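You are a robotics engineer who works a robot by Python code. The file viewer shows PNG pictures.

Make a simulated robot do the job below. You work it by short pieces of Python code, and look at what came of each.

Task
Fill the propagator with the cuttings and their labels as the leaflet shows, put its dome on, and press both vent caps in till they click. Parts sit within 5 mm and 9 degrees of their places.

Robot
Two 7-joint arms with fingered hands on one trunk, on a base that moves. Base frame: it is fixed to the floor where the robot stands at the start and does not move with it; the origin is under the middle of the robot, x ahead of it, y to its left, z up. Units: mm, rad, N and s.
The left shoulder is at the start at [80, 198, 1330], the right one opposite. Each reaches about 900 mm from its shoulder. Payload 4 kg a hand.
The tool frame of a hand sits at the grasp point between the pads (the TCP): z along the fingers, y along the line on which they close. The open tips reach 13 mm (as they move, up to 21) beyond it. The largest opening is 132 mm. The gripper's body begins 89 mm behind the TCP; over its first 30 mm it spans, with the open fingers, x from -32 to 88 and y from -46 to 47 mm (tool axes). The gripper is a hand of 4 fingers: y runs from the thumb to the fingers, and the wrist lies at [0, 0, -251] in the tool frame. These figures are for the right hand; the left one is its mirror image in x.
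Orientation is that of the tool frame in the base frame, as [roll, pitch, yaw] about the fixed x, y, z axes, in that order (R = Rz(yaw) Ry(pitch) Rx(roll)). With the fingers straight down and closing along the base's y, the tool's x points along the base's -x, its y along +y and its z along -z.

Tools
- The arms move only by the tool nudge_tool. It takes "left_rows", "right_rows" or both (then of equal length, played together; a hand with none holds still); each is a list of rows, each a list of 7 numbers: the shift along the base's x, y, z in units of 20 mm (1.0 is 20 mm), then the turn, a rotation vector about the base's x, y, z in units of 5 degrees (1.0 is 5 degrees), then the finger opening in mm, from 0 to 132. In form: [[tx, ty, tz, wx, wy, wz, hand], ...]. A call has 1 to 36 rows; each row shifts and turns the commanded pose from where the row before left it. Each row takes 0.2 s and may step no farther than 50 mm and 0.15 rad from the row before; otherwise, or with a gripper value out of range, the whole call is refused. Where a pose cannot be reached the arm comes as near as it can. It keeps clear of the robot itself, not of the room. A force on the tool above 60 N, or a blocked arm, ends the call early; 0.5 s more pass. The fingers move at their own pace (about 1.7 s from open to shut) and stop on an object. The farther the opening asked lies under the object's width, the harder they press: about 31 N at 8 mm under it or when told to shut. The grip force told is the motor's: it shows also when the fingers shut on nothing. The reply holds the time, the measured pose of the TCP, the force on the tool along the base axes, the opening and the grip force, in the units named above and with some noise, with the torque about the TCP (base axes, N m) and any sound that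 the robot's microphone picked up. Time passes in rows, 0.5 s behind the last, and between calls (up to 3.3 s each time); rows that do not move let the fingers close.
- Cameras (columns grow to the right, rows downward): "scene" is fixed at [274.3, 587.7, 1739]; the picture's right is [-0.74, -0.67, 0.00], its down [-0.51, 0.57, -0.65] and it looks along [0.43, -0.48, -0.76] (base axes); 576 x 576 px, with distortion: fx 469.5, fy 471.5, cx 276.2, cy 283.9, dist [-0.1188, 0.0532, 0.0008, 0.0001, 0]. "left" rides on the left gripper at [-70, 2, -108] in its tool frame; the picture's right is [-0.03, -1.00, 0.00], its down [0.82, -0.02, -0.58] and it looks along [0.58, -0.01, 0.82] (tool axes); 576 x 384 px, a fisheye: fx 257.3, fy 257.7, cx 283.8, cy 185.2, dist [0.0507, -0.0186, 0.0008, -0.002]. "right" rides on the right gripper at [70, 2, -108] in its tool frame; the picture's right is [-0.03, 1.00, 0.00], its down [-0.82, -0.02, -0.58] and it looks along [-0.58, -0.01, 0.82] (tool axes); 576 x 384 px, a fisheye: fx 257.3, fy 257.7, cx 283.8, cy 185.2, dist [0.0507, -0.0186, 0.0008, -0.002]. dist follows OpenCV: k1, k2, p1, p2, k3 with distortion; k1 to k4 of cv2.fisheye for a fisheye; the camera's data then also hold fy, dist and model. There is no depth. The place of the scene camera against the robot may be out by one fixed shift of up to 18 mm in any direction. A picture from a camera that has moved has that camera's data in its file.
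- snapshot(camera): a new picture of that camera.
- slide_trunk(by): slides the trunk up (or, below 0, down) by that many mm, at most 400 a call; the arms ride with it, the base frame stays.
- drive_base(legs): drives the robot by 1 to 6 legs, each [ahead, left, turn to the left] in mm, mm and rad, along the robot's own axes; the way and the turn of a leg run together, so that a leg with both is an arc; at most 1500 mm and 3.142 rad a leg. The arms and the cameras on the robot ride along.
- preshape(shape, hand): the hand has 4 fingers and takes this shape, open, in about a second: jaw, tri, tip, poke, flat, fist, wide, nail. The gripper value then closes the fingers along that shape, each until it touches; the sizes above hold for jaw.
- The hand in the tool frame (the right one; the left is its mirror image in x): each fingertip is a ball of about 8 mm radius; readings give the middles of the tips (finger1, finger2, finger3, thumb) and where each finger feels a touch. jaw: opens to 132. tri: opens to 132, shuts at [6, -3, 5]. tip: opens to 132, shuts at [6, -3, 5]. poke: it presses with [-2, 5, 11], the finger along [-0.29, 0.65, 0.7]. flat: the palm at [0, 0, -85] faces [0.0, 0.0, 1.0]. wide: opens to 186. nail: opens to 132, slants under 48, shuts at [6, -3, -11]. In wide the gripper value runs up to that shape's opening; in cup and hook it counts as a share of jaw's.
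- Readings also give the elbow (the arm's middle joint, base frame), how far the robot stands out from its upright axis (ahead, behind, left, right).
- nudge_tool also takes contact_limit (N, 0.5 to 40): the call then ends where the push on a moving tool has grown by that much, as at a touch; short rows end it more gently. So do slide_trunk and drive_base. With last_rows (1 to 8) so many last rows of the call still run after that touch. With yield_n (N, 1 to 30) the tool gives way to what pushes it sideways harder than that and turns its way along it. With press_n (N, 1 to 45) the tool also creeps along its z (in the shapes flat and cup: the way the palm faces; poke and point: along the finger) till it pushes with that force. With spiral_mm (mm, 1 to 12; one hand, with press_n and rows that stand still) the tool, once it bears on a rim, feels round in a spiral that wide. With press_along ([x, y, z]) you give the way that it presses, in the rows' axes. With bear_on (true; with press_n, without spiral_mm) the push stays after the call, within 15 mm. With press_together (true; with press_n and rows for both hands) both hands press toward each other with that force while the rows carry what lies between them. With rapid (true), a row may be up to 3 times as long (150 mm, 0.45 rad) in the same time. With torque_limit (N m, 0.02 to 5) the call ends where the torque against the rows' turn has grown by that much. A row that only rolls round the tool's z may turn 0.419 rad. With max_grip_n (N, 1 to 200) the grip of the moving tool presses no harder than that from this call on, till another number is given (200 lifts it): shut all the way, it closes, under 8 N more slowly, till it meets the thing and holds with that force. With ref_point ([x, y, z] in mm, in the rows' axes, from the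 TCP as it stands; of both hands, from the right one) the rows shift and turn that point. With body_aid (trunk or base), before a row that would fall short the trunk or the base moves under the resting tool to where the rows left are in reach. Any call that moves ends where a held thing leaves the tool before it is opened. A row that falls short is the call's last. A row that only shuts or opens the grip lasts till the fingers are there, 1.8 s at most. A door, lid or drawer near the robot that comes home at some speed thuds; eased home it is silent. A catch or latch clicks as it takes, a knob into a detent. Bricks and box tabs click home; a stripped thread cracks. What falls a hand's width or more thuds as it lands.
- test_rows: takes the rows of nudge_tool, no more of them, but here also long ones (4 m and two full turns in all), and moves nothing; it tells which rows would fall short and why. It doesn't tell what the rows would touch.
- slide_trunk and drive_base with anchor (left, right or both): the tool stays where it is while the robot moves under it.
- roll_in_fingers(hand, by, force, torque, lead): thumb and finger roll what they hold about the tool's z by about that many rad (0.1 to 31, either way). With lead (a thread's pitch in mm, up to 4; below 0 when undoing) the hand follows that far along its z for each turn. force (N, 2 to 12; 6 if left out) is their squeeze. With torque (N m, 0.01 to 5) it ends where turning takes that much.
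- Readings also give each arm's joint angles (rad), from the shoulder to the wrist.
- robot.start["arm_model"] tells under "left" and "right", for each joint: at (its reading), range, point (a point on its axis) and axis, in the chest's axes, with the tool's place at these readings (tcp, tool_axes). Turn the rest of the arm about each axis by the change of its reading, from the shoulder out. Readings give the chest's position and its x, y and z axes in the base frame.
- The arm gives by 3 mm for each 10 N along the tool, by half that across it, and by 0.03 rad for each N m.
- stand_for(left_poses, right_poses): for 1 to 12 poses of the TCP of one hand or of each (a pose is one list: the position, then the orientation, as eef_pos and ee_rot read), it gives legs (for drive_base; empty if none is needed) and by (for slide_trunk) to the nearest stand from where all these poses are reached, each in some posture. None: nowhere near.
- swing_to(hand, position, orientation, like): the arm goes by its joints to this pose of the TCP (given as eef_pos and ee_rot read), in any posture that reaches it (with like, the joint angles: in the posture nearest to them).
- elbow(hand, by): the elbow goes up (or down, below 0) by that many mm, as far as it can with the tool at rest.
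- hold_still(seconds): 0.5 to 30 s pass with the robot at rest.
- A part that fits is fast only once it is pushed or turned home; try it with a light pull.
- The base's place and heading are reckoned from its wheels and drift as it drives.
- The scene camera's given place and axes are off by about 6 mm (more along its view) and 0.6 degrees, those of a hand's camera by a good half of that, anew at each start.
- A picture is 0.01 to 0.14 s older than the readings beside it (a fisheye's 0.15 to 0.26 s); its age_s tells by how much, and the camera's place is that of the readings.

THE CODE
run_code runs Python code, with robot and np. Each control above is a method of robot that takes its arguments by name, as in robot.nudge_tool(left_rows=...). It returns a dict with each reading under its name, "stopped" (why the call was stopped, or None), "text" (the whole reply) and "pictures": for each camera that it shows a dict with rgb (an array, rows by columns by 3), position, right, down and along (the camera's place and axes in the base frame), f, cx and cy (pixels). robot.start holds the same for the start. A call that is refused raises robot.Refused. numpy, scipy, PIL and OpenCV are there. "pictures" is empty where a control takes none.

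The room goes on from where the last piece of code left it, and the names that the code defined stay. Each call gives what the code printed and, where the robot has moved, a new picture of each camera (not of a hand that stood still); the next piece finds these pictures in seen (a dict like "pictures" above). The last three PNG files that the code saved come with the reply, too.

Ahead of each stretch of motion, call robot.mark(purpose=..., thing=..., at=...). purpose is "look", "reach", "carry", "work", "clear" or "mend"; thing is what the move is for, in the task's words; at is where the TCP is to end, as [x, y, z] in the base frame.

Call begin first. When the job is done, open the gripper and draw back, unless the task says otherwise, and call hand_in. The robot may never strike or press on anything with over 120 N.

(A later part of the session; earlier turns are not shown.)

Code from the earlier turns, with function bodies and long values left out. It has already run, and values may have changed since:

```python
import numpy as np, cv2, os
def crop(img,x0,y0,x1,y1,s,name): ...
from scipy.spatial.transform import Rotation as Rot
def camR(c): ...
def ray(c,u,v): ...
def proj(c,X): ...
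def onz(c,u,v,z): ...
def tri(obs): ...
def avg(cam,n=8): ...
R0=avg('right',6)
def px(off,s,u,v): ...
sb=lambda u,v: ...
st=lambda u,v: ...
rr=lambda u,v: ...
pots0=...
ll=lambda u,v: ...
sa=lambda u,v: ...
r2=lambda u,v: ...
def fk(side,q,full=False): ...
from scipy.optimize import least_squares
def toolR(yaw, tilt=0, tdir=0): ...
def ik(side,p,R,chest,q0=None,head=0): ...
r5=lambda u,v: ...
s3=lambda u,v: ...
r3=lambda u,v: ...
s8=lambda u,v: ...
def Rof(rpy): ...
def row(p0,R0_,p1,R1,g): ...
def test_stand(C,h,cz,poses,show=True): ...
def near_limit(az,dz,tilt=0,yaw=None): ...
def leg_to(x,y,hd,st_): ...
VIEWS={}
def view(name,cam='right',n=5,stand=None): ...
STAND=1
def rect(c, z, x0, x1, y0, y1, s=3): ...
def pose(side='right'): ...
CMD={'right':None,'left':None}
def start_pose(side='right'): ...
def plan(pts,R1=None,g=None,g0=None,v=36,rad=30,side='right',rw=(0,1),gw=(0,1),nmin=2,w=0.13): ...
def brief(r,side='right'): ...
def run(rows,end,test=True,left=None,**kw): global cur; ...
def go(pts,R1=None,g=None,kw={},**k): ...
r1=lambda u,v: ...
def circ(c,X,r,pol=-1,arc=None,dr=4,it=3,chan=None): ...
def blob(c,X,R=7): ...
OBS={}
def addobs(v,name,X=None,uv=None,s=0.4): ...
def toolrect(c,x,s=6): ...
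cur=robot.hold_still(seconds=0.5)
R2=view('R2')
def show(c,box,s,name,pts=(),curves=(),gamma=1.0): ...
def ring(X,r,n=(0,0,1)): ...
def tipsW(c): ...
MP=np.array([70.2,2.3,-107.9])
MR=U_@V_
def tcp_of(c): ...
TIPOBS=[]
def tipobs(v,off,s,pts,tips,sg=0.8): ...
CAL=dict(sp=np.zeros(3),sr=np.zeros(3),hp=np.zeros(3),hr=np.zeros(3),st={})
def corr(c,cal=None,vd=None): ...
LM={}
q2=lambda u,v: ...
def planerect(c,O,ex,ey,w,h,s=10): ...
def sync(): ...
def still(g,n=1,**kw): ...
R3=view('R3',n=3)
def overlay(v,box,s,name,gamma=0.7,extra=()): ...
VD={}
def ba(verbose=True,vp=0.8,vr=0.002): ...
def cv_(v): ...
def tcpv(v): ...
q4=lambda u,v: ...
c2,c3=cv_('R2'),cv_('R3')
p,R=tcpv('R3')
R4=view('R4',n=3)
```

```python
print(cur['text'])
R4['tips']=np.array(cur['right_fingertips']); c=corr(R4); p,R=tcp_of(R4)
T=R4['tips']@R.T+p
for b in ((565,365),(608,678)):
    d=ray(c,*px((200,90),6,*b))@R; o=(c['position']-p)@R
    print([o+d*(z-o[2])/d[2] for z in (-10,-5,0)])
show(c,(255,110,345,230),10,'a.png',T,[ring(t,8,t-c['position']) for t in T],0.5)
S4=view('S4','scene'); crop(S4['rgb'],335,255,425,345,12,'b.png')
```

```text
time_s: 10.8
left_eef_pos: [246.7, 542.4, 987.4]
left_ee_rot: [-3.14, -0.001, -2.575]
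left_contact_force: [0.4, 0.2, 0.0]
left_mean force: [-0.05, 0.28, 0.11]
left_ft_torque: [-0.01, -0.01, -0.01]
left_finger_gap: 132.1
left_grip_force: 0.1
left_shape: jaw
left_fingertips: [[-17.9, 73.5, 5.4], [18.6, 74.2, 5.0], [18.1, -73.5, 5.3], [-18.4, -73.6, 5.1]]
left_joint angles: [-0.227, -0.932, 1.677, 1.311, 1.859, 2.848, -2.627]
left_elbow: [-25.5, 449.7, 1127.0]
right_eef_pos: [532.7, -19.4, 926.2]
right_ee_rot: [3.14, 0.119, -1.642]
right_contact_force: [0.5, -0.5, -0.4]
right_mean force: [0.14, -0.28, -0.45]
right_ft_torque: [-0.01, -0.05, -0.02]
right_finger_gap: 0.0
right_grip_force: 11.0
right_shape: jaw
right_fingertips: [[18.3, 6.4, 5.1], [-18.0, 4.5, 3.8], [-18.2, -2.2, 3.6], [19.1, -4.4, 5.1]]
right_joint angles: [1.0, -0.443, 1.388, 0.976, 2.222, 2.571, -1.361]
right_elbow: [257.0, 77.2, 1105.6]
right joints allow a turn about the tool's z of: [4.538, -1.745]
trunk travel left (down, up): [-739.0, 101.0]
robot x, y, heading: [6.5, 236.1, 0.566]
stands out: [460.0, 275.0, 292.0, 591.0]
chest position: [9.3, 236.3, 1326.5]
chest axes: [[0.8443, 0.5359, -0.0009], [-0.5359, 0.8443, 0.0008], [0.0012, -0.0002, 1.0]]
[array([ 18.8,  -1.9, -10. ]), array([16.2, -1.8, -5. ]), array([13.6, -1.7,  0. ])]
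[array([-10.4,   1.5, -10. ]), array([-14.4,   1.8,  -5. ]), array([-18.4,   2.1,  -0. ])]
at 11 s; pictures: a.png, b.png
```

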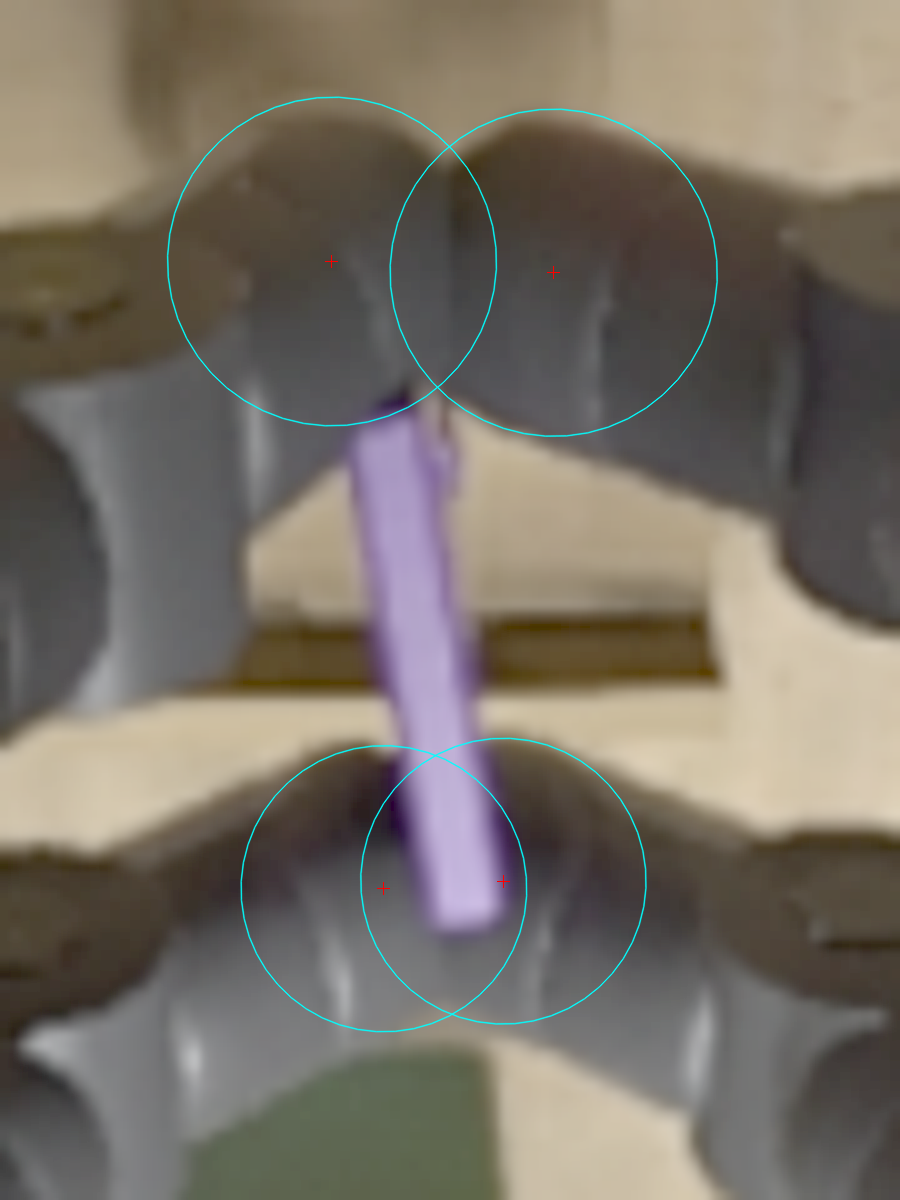

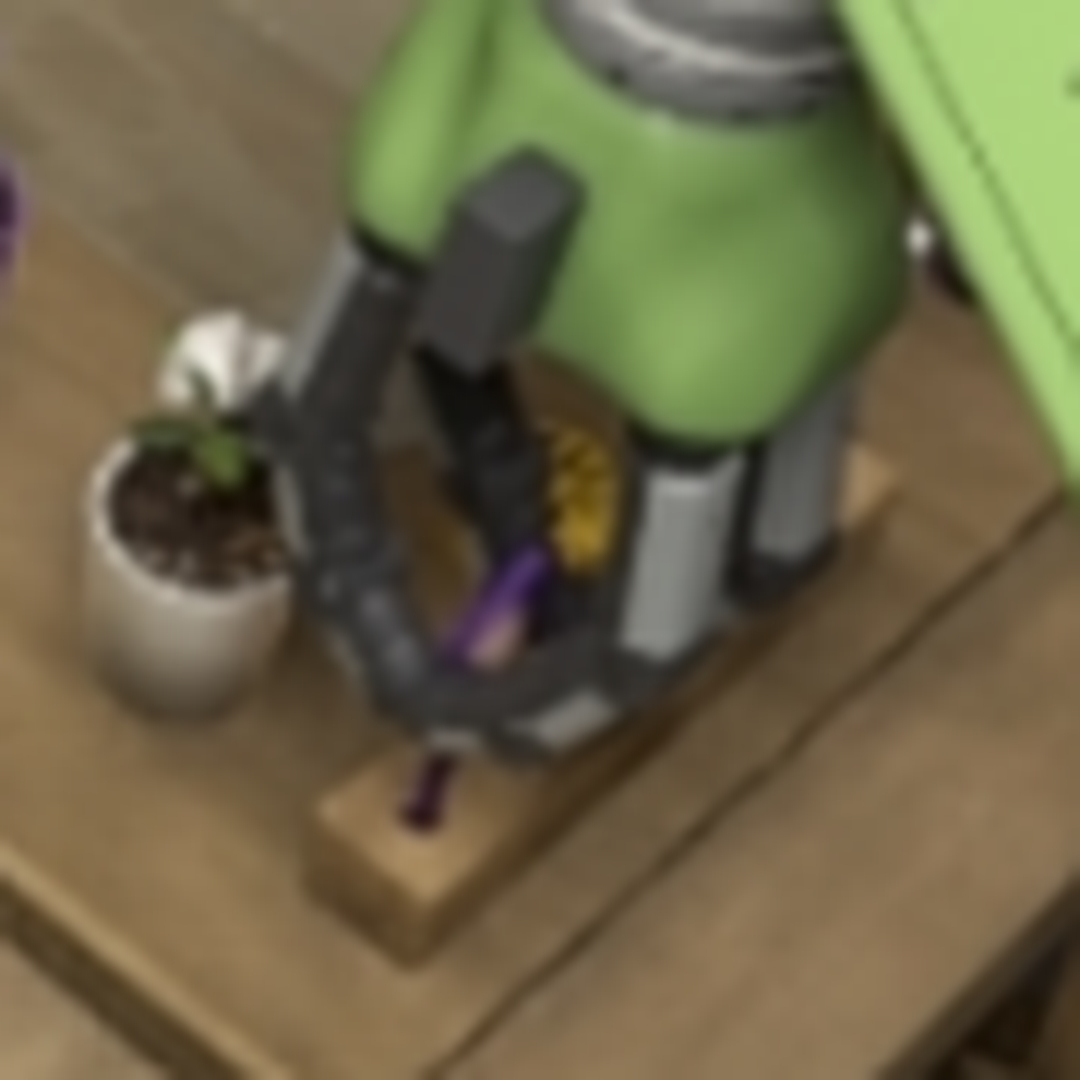

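```python
robot.mark(purpose='mend',thing='purple label',at=[535.5,-1.5,928])
p,R=pose(); CMD['right']=(np.array([532.9,-19.3,926.1]),R)
tgt=np.array([534.6,-19.0,925.8])-18*toolR(86,7,86)[:,0]; print(tgt)
rows,end=plan([tgt],toolR(86,7,86),18,g0=18,v=10)
run([[0,0,0,0,0,0,18.]]+rows,end)
R5=view('R5',n=3); show(R5,(200,60,390,240),6,'a.png',gamma=0.7)
```

```text
[535.8  -1.2 928. ]
t 12.8 stop: None pos [536.8, -2.1, 928.1] rot [-3.139, 0.126, -1.641] F [0.5, -0.7, 0.7] T [-0.02, 0.01, -0.04] gap 16.9 grip 0.1
  tips [[18.0, 17.0, 5.3], [-18.2, 17.2, 4.9], [-17.9, -16.3, 5.2], [17.9, -16.6, 5.7]] q [0.958, -0.463, 1.389, 1.005, 2.222, 2.581, -1.325] chest [9.4, 236.4, 1326.6]
  > right joints allow a turn about the tool's z of: [4.538, -1.745]
at 13 s; pictures: scene, right, a.png
```

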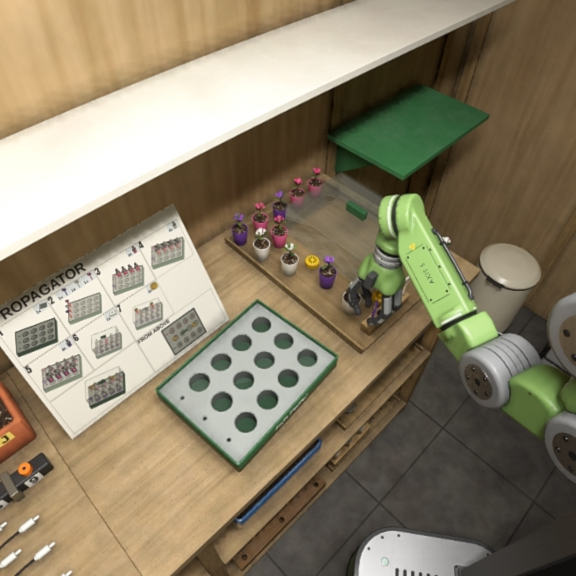

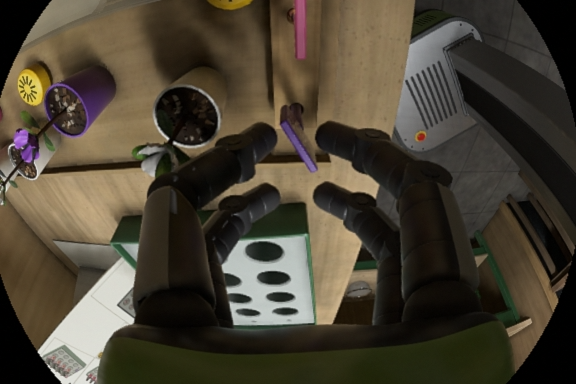

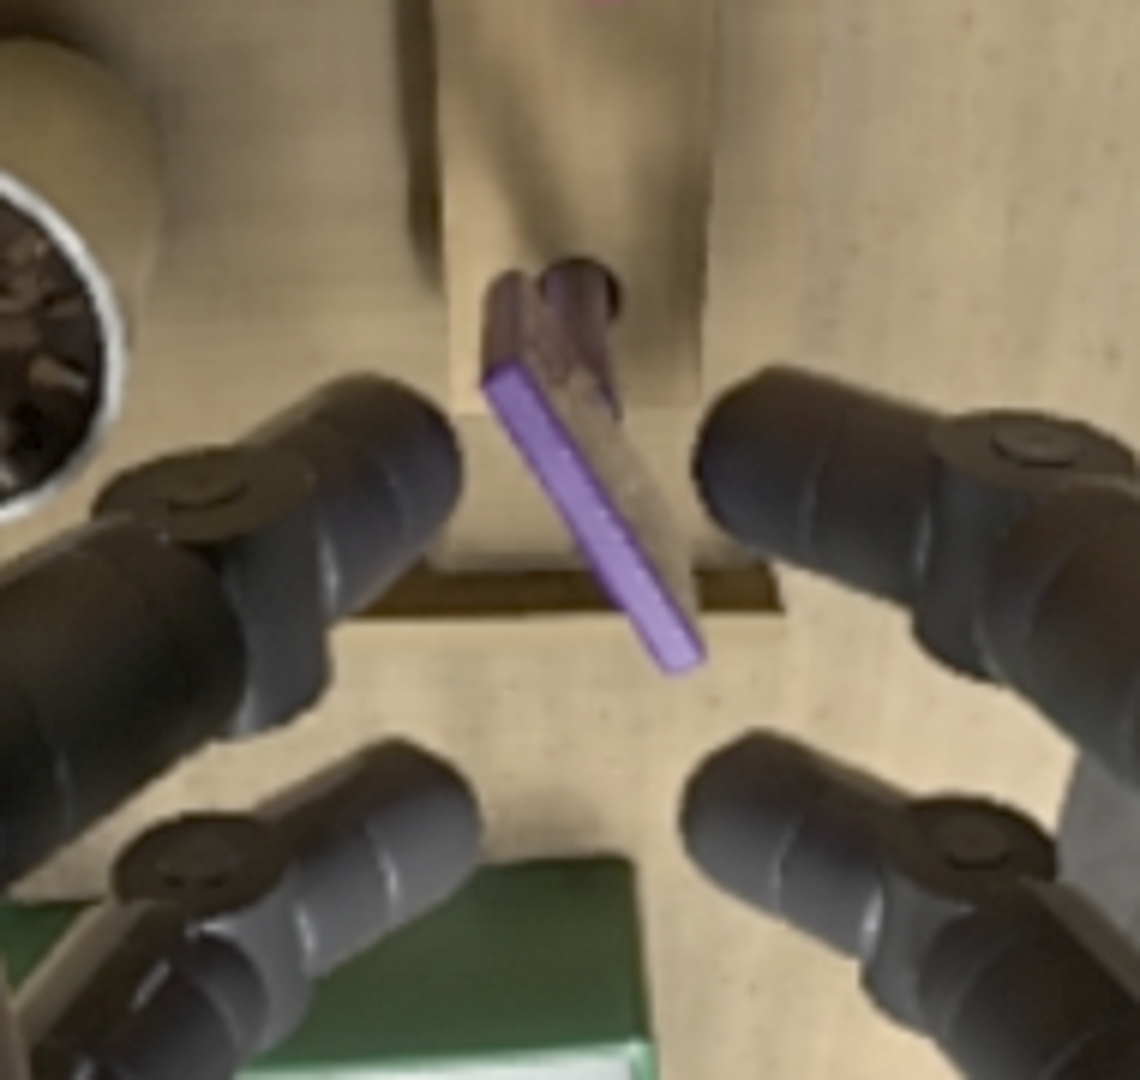

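```python
def intool(v,uv,z=None,y=None):
    c=corr(VIEWS[v]); p,R=tcp_of(VIEWS[v]); d=ray(c,*uv)@R; o=(c['position']-p)@R
    return o+d*((z-o[2])/d[2] if z is not None else (y-o[1])/d[1])
a,b=intool('R5',px((200,60),6,501,374),-5),intool('R5',px((200,60),6,687,667),-5); print(a,b,(a+b)/2,np.linalg.norm(a-b))
if abs((a+b)[0]/2-18)<4:
    robot.mark(purpose='reach',thing='purple label',at=[536,-2,928])
    still(0,1,max_grip_n=15)
    R6=view('R6',n=3); show(R6,(200,60,390,240),6,'a.png',gamma=0.7)
```

```text
[30.2 -6.3 -5. ] [ 5.   7.9 -5. ] [17.6  0.8 -5. ] 28.88821351535222
t 13.9 stop: None pos [536.7, -2.3, 928.0] rot [-3.139, 0.126, -1.641] F [0.1, 0.5, 0.6] T [0.03, 0.01, 0.02] gap 0.0 grip 15.5
  tips [[17.7, 9.1, 6.2], [-18.5, 6.3, 4.9], [-18.0, -5.2, 4.0], [17.7, -6.3, 5.5]] q [0.96, -0.463, 1.389, 1.005, 2.224, 2.581, -1.325] chest [9.3, 236.4, 1326.5]
  > right_mean force: [0.0, 0.07, -0.16]
  > right_touch: [[18.7, 4.4, 6.3], -, -, [19.7, -0.5, 6.5]]
  > right joints allow a turn about the tool's z of: [4.538, -1.745]
at 14 s; pictures: scene, right, a.png
```

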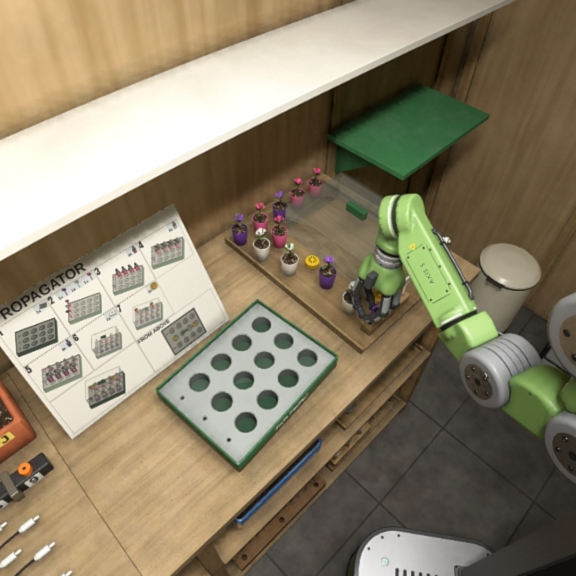

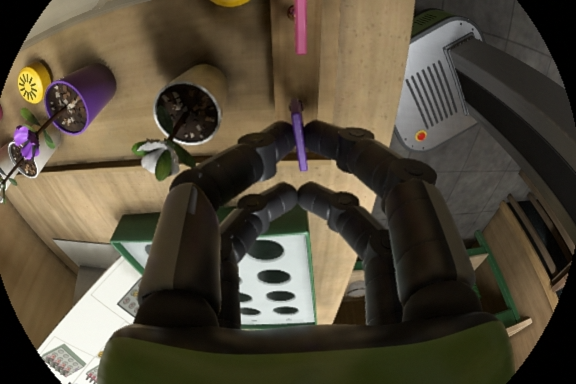

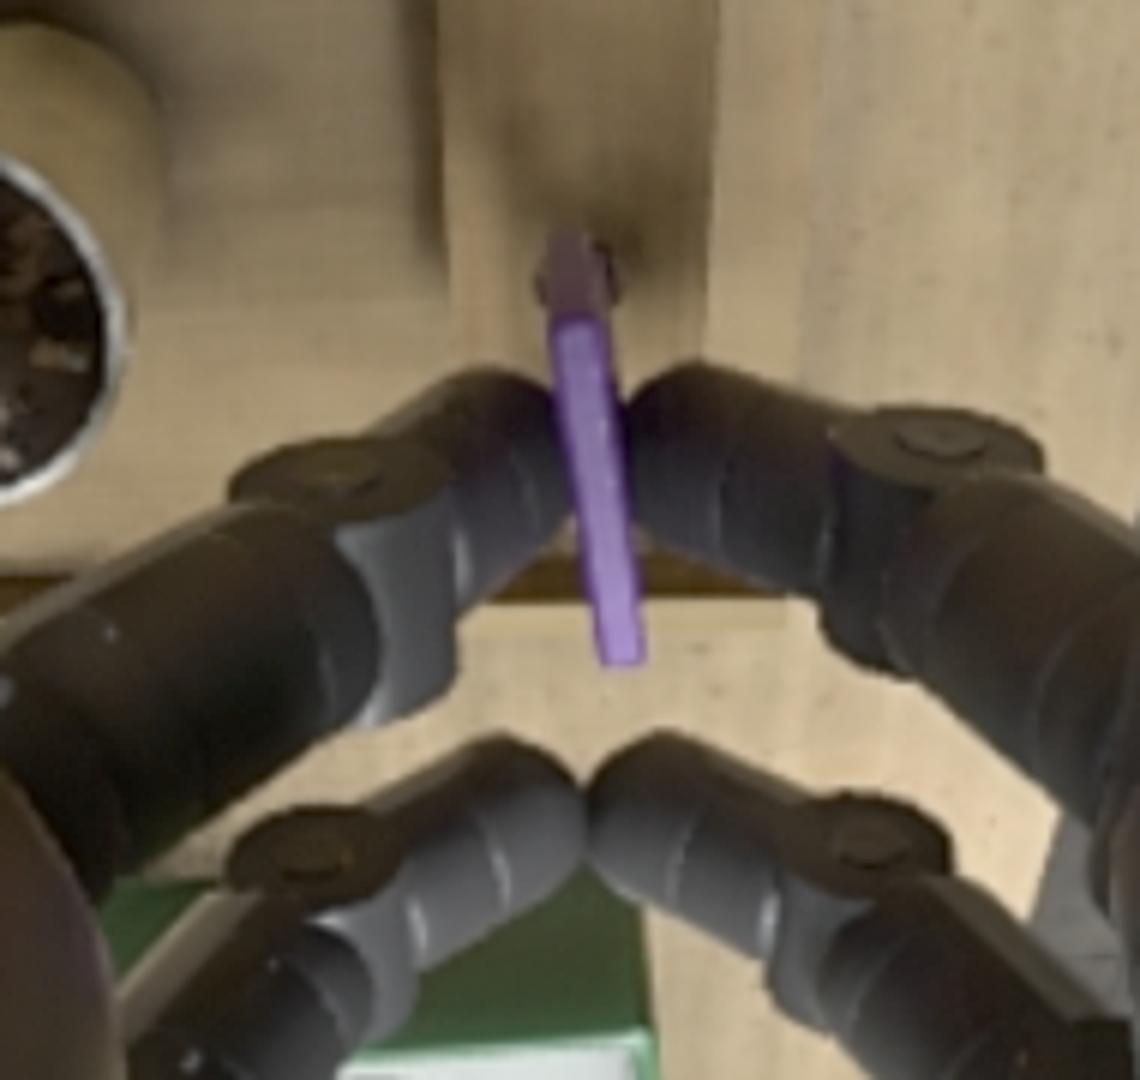

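```python
a,b=intool('R6',px((200,60),6,576,320),-5),intool('R6',px((200,60),6,623,665),-5); print(a,b,(a+b)/2,np.linalg.norm(a-b))
dv=toolR(0)@(b-a); yawoff=np.degrees(np.arctan2(dv[1],dv[0])); print('plate azimuth at hand yaw 0',yawoff)
def now():
    p1,R1_=pose(); p2,R2_=sync(); p=(p1+p2)/2
    R=Rot.from_matrix([R1_,R2_]).mean().as_matrix(); CMD['right']=(p,R); return p,R
p,R=now(); Rt=toolR(91.8-yawoff); foot=np.array([19.,1.4,75])
tgt=LM['l2']+[0,0,10]-Rt@foot; print(tgt)
robot.mark(purpose='carry',thing='purple label',at=(tgt-[0,0,35]).tolist())
up=p-R[:,2]*50
rows,end=plan([up,[560,110,978],[tgt[0],tgt[1]-5,978],tgt],Rt,0,v=34,rad=[16,80,20],rw=(0.12,0.8))
print(np.round(rows,2))
run(rows,end)
R7=view('R7',n=4); S7=view('S7','scene',n=8); show(R7,(200,60,390,240),6,'a.png',[LM['l2']],gamma=0.7); crop(S7['rgb'],180,380,270,470,12,'b.png')
```

```text
[34.2 -0.9 -5. ] [ 5.3  2.8 -5. ] [19.7  1.  -5. ] 29.067711299702143
plate azimuth at hand yaw 0 7.205332527720033
[576.5 413.9 953.9]
[[-0.  -0.1  0.5 -0.   0.  -0.   0. ]
 [-0.  -0.1  1.1 -0.   0.  -0.   0. ]
 [ 0.2  0.9  0.9 -0.   0.  -0.   0. ]
 [ 0.3  1.6 -0.  -0.1  0.  -0.   0. ]
 [ 0.3  1.6 -0.  -0.1  0.  -0.   0. ]
 [ 0.2  1.6 -0.  -0.1  0.  -0.   0. ]
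 [ 0.2  1.6 -0.  -0.1  0.  -0.   0. ]
 [ 0.1  1.6 -0.  -0.1  0.  -0.   0. ]
 [ 0.1  1.6 -0.  -0.1  0.  -0.   0. ]
 [ 0.1  1.6  0.  -0.1  0.  -0.   0. ]
 [ 0.1  1.6  0.  -0.1  0.  -0.   0. ]
 [ 0.1  1.6  0.  -0.1  0.  -0.   0. ]
 [ 0.1  1.6  0.  -0.1  0.  -0.   0. ]
 [ 0.1  1.6  0.  -0.   0.  -0.   0. ]
 [ 0.1  1.6 -0.  -0.   0.  -0.   0. ]
 [ 0.   0.8 -0.7 -0.   0.  -0.   0. ]
 [ 0.   0.1 -0.5 -0.   0.  -0.   0. ]]
t 18.4 stop: None pos [576.3, 415.0, 955.1] rot [-3.141, -0.001, -1.671] F [0.7, 0.1, 0.7] T [0.01, 0.04, 0.0] gap 0.0 grip 14.9
  tips [[18.3, 8.6, 4.6], [-17.7, 4.5, 3.9], [-18.9, -4.5, 4.4], [18.3, -4.8, 4.9]] q [-0.087, 0.176, 0.97, 0.789, 2.145, 2.513, -0.244] chest [9.8, 237.1, 1333.8]
  > right_touch: [[18.5, 3.7, 5.3], -, -, [17.8, -0.2, 5.1]]
  > right joints allow a turn about the tool's z of: [3.491, -2.967]
at 18 s; pictures: scene, right, a.png, b.png
```

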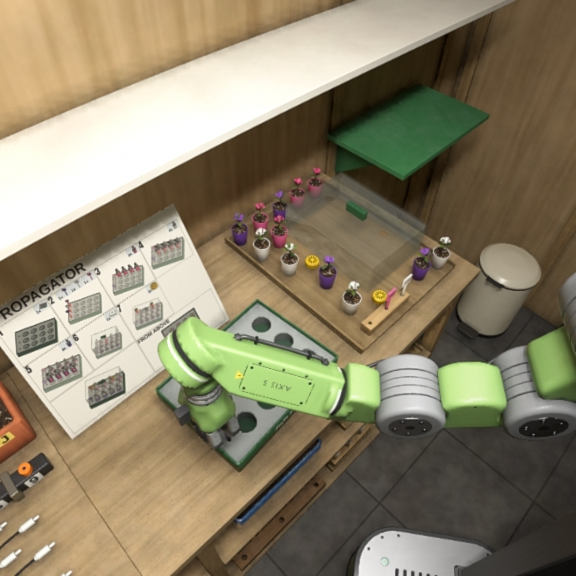

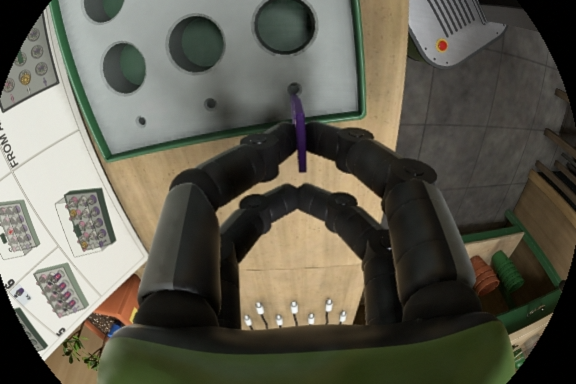

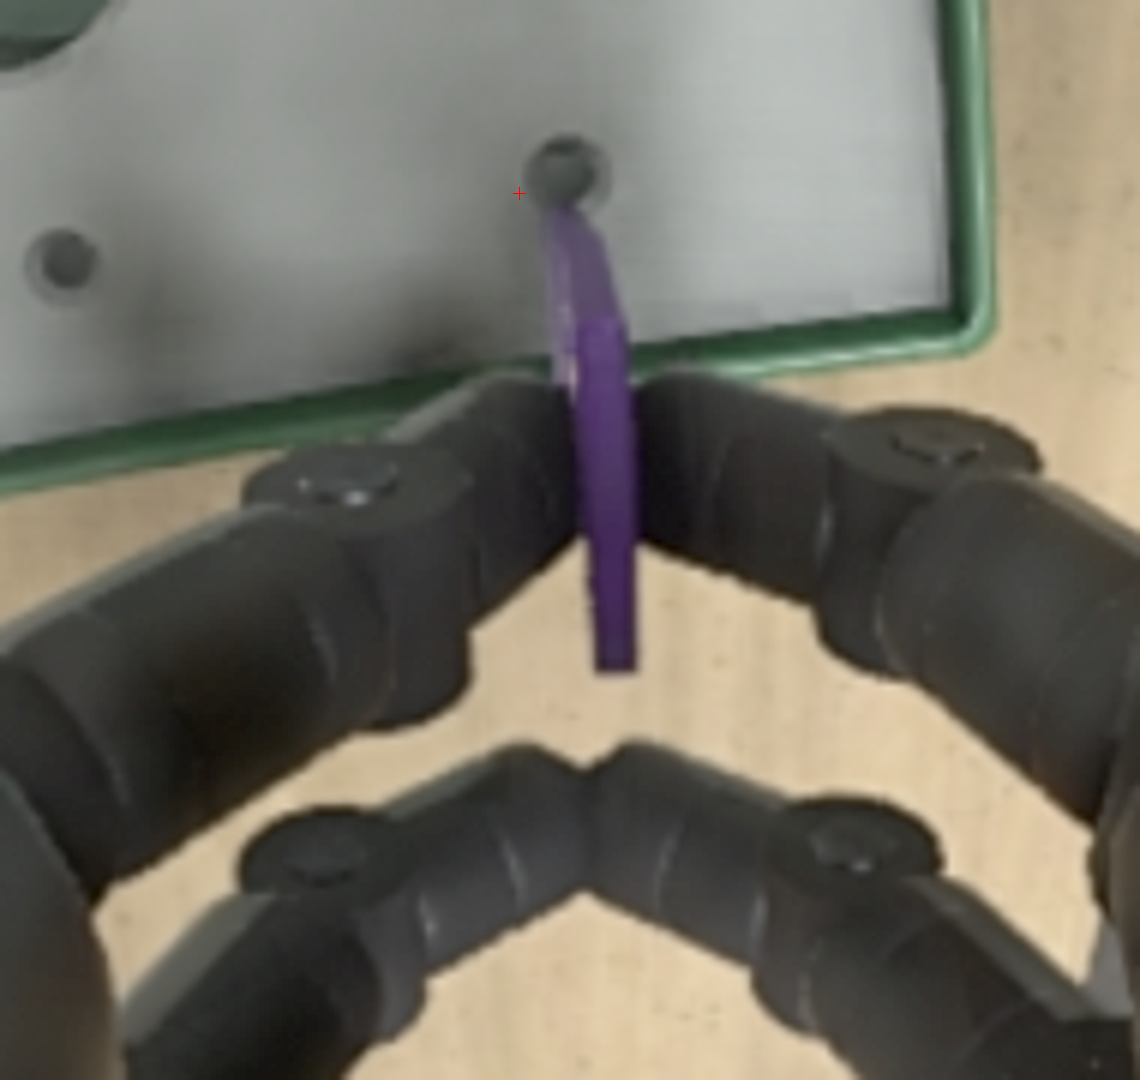

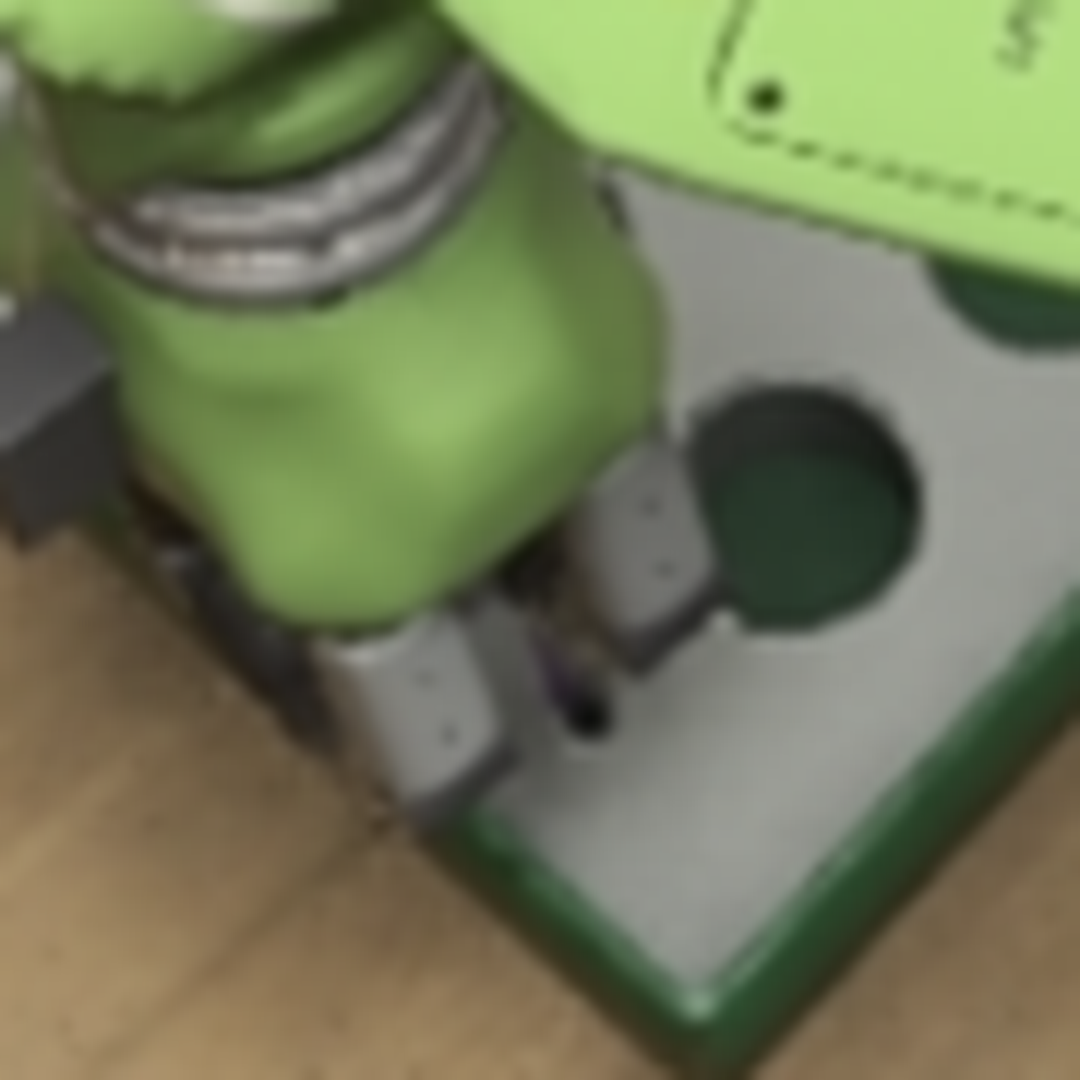

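```python
c=corr(R7)
for n in ('h20','h10','h00'):
    X,r,e=circ(c,LM[n]+[-5,-2,0],21.3); addobs('R7',n,uv=proj(c,X),s=0.25); print(n,X-LM[n],r,e)
addobs('R7','l2',uv=px((200,60),6,567,174),s=0.3); addobs('R7','l1',uv=px((200,60),6,64,266),s=0.3)
for n in ('l1','l2'): print(n,onz(c,*OBS[('R7',n)][0],LM[n][2])-LM[n])
X=blob(c,LM['l0']+[-5,-2,0]); print(X-LM['l0']); addobs('R7','l0',uv=proj(c,X),s=0.5)
ba()
show(R7,(270,70,325,135),18,'a.png',gamma=0.9)
```

```text
h20 [ 0.6 -2.8  0. ] 21.421547933026954 0.09571955773410856
h10 [ 0.8 -2.8  0. ] 21.482648323832343 0.10772024533685709
h00 [ 0.6 -2.4  0. ] 21.48526132284315 0.0969542944867996
l1 [ 1.2 -2.4  0. ]
l2 [ 0.8 -2.8  0. ]
[ 0.7 -2.  -0. ]
R0 rms 0.17 [ 0.   0.  -0.2 -0.3 -0.3  0.2] []
R1 rms 0.44 [ 0.9 -0.6 -0.  -0.4 -0.9 -2.9] [('trayNR', [0.1, -2.3])]
R2 rms 0.23 [ 0.3  0.3  0.2 -0.1  0.1  1.5] []
R3 rms 0.22 [-0.9 -0.4 -0.  -1.   0.7  1. ] []
R7 rms 0.13 [-0.3  0.7  0.   0.7  0.2 -0.5] []
S0 rms 0.23  []
cal [ 0.5 -3.  -0.6  2.1  3.3  7.3 -6.8  1.1 -1.5  3.1 -2.9  2.   3.2 10.8  9.5] 
 sd [4.1 3.6 4.2 4.  4.5 2.6 0.4 0.3 0.6 2.1 2.3 2.  1.8 2.  3.3]
{'blkA': [550.1, 0.8, 871.3], 'capF': [757.4, -75.0, 868.8], 'capN': [565.5, -97.9, 865.5], 'h00': [707.6, 349.2, 869.5], 'h01': [709.7, 285.1, 869.5], 'h02': [711.7, 221.1, 869.6], 'h10': [641.3, 347.3, 869.6], 'h11': [643.6, 283.3, 869.6], 'h12': [645.3, 219.2, 869.6], 'h20': [575.2, 345.2, 869.5], 'h21': [577.4, 281.3, 869.6], 'h22': [579.3, 217.1, 869.6], 'h23': [581.3, 153.3, 869.6], 'l0': [706.1, 397.2, 869.7], 'l1': [640.3, 395.4, 869.6], 'l2': [573.7, 393.2, 869.6], 'lbK': [530.3, -72.5, 870.2], 'lbP': [534.7, -12.4, 871.9], 'lbW': [524.6, -130.4, 872.5], 'lbWt': [524.8, -149.9, 930.8], 'purpC': [689.5, -50.1, 895.0], 'purpD': [534.6, -228.2, 895.1], 'trayNR':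 [532.4, 110.0, 881.3], 'whiteA': [872.9, -10.5, 895.2], 'whiteB': [786.2, -19.7, 895.2], 'whiteC': [599.5, -26.7, 895.2], 'whiteD': [517.9, -296.5, 895.2]}
at 18 s; pictures: a.png
```

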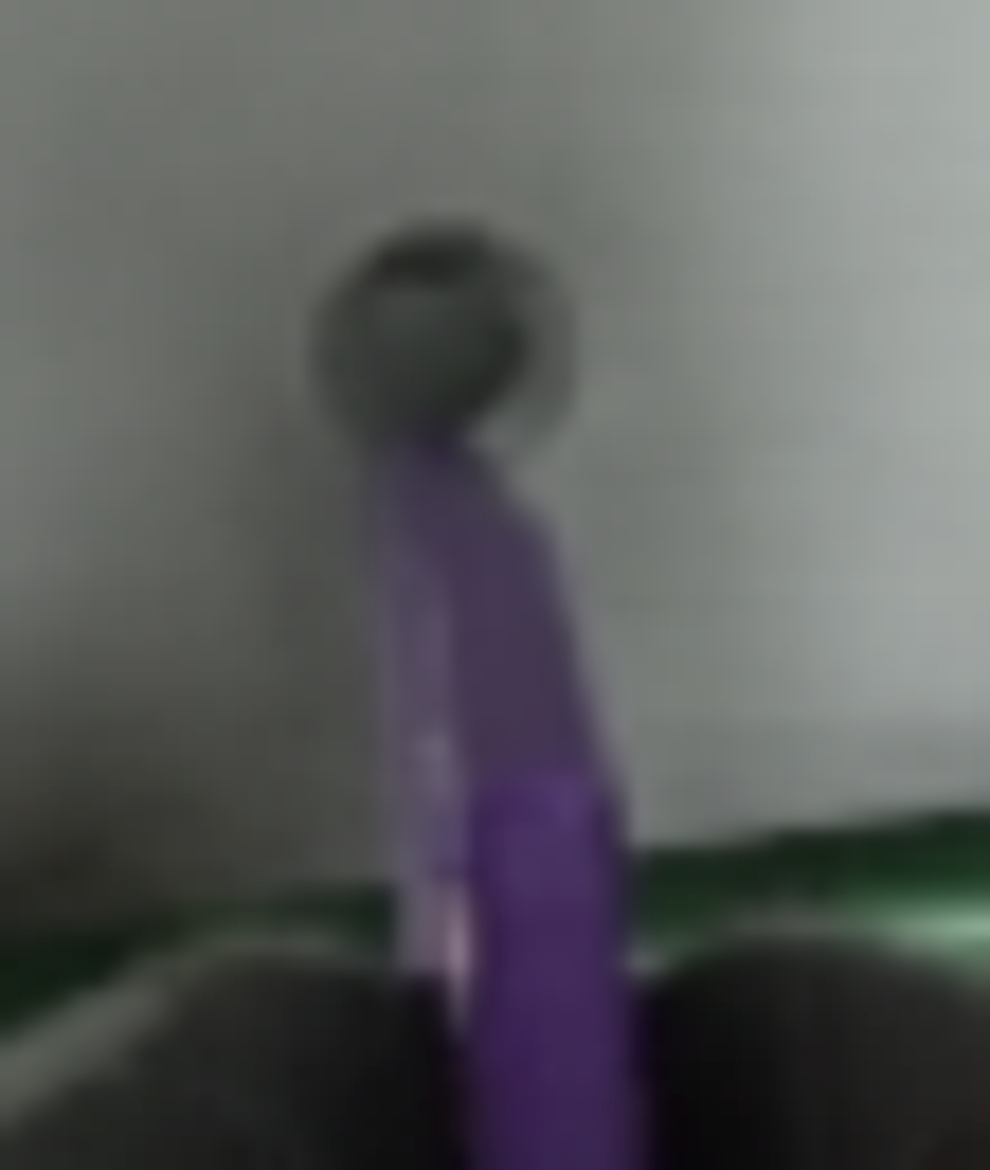

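```python
z18=lambda u,v:px((270,70),18,u,v)
p,R=tcpv('R7'); print('hole in tool',(LM['l2']-p)@R)
for z in (68,72,76): print(z,'foot near edge',intool('R7',z18(430,425),z))
a,b=intool('R7',px((200,60),6,601,319),-5),intool('R7',px((200,60),6,615,672),-5); print(a,b,(a+b)/2)
print('plate bottom near corner',intool('R7',z18(500,515),17))
dv=R@(b-a); print('plate azimuth',np.degrees(np.arctan2(dv[1],dv[0])))
cs=corr(S7); 
X,e=tri([(cv_('R7'),*z18(432,480)),(cs,*px((180,380),12,560,680))]); print(X,(X-p)@R,e)
```

```text
hole in tool [22.8  1.4 84.6]
68 foot near edge [23.6  0.4 68. ]
72 foot near edge [22.6  0.5 72. ]
76 foot near edge [21.5  0.6 76. ]
[34.1  1.  -5. ] [ 4.6  2.1 -5. ] [19.4  1.5 -5. ]
plate bottom near corner [34.4  0.9 17. ]
plate azimuth 86.6569626891814
[575.3 394.9 885.9] [21.   0.1 68.4] [array([-0.5,  0.5]), array([0.3, 0. ])]
at 18 s; pictures: none, as the robot has not moved
```

```python
CMD['right']=(p,R)
Rt=toolR(91.8-(86.66-np.degrees(np.arctan2(-R[1,0],-R[0,0])))); foot=np.array([19.6,0.6,72])
t0=LM['l2']-Rt@foot; print(t0)
robot.mark(purpose='carry',thing='purple label',at=(t0-[0,0,25]).tolist())
rows,end=plan([t0+[0,0,7],t0-[0,0,36]],Rt,0,v=6,rad=2,rw=(0,0.17))
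run(rows,end,contact_limit=2.5)
R8=view('R8',n=3); show(R8,(200,60,390,240),6,'a.png',gamma=0.7)
```

```text
[574.5 412.8 941.6]
t 20.9 stop: stopped in row 9 (right hand): the force on the tool changed by as much as was asked; the commanded pose now lies on the row's line, as far along as the tool got pos [574.6, 411.0, 920.4] rot [-3.137, -0.005, -1.581] F [-0.8, -0.4, 1.4] T [-0.03, -0.01, -0.01] gap 0.0 grip 15.0
  tips [[17.6, 8.1, 6.0], [-17.7, 4.5, 3.9], [-18.9, -4.5, 4.4], [18.3, -4.8, 4.9]] q [-0.087, 0.157, 0.888, 0.836, 2.225, 2.4, -0.25] chest [10.0, 237.2, 1333.8]
  > right_touch: [[18.1, 2.5, 5.3], -, -, [19.0, -1.3, 5.1]]
  > right joints allow a turn about the tool's z of: [3.491, -2.967]
  > stopped in row 9 (right hand): the force on the tool changed by as much as was asked; the commanded pose now lies on the row's line, as far along as the tool got
at 21 s; pictures: scene, right, a.png
```

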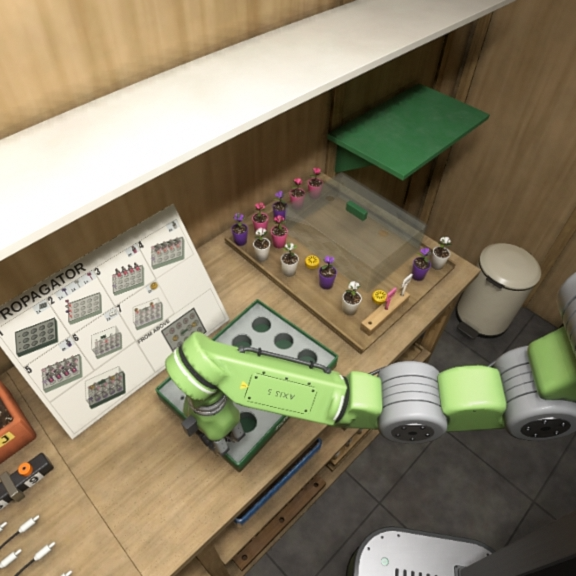

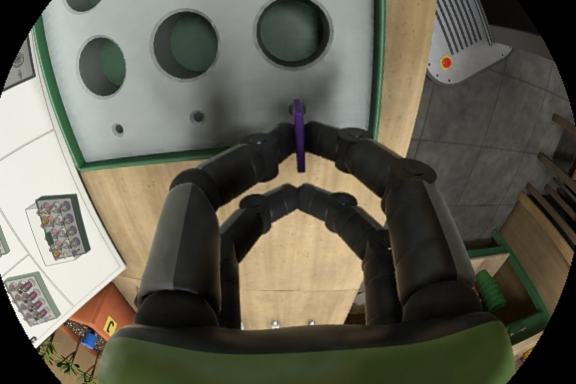

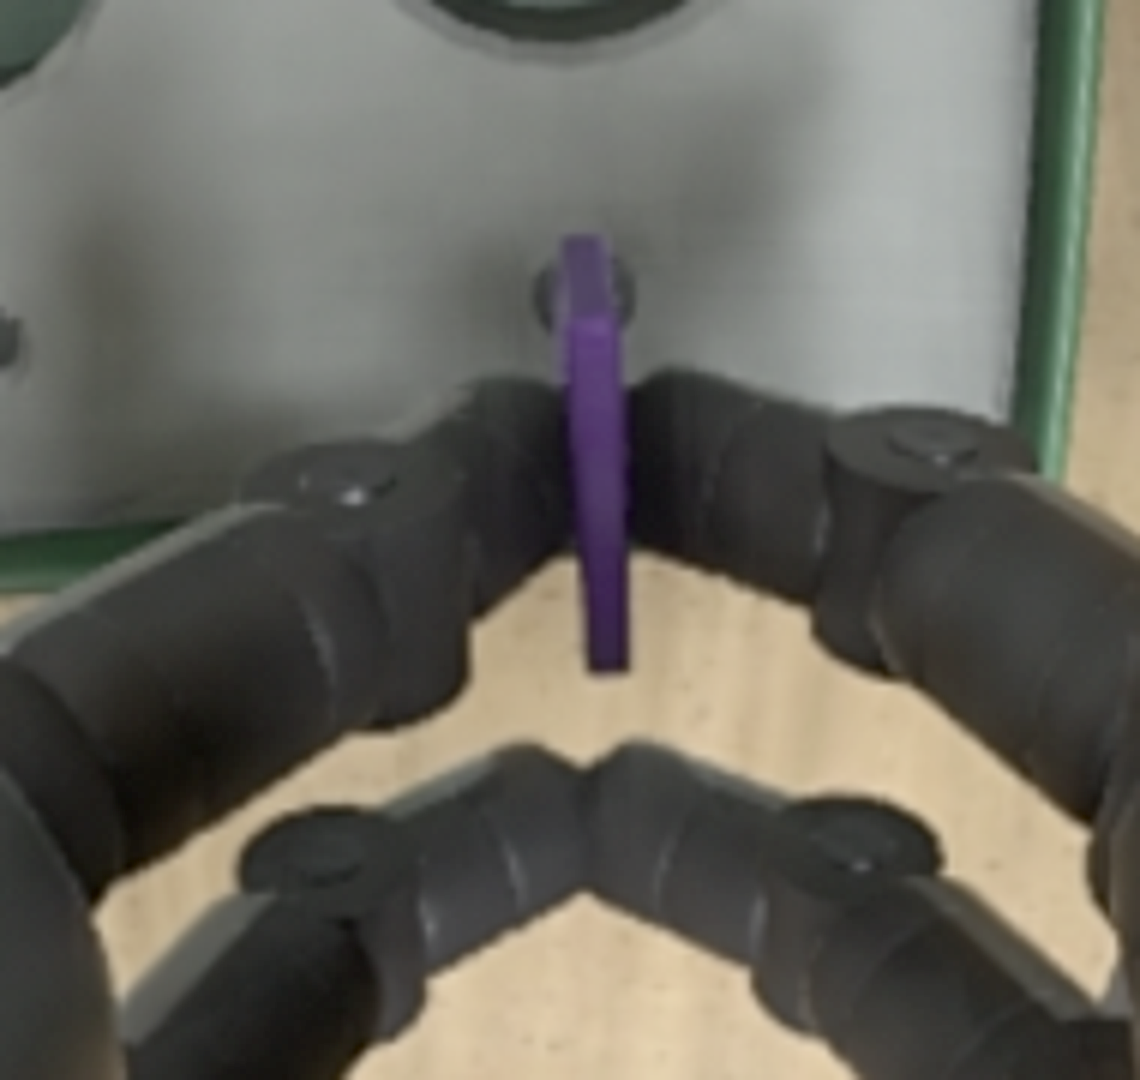

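```python
p,R=now()
robot.mark(purpose='clear',thing='purple label',at=[float(p[0]),float(p[1]),965])
still(16,1)
R9=view('R9',n=3); show(R9,(200,60,390,240),5,'a.png',gamma=0.7)
Rt=toolR(86); tgt=np.array([531,-76.5,952])-18*Rt[:,0]
robot.mark(purpose='reach',thing='pink label',at=[float(tgt[0]),float(tgt[1]),926])
go([p+[0,0,48],[560,110,968],tgt+[0,5,14],tgt],Rt,18,rad=[18,80,12],rw=(0.2,0.8),gw=(0.2,0.5))
R10=view('R10',n=3); show(R10,(200,20,390,200),6,'b.png',gamma=0.7)
```

```text
t 22.1 stop: None pos [574.2, 410.7, 919.9] rot [-3.136, -0.005, -1.581] F [0.2, -0.4, -0.6] T [0.01, -0.02, -0.02] gap 16.8 grip 0.2
  tips [[18.9, 16.1, 5.0], [-18.0, 14.9, 4.8], [-18.8, -14.8, 4.9], [17.7, -15.9, 4.9]] q [-0.087, 0.155, 0.887, 0.838, 2.227, 2.398, -0.25] chest [9.7, 237.1, 1333.8]
  > right_mean force: [0.12, 0.08, 0.94]
  > right joints allow a turn about the tool's z of: [3.491, -2.967]
t 26.7 stop: None pos [532.2, -56.8, 951.0] rot [-3.138, -0.001, -1.635] F [0.5, 0.1, 0.2] T [-0.03, 0.02, 0.01] gap 18.6 grip 0.1
  tips [[18.0, 17.2, 4.9], [-17.8, 16.0, 5.2], [-18.8, -15.4, 5.3], [17.4, -17.0, 5.4]] q [1.019, -0.452, 1.501, 0.888, 2.152, 2.508, -1.379] chest [9.1, 235.2, 1331.1]
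  > right joints allow a turn about the tool's z of: [4.538, -1.745]
at 27 s; pictures: scene, right, a.png, b.png
```

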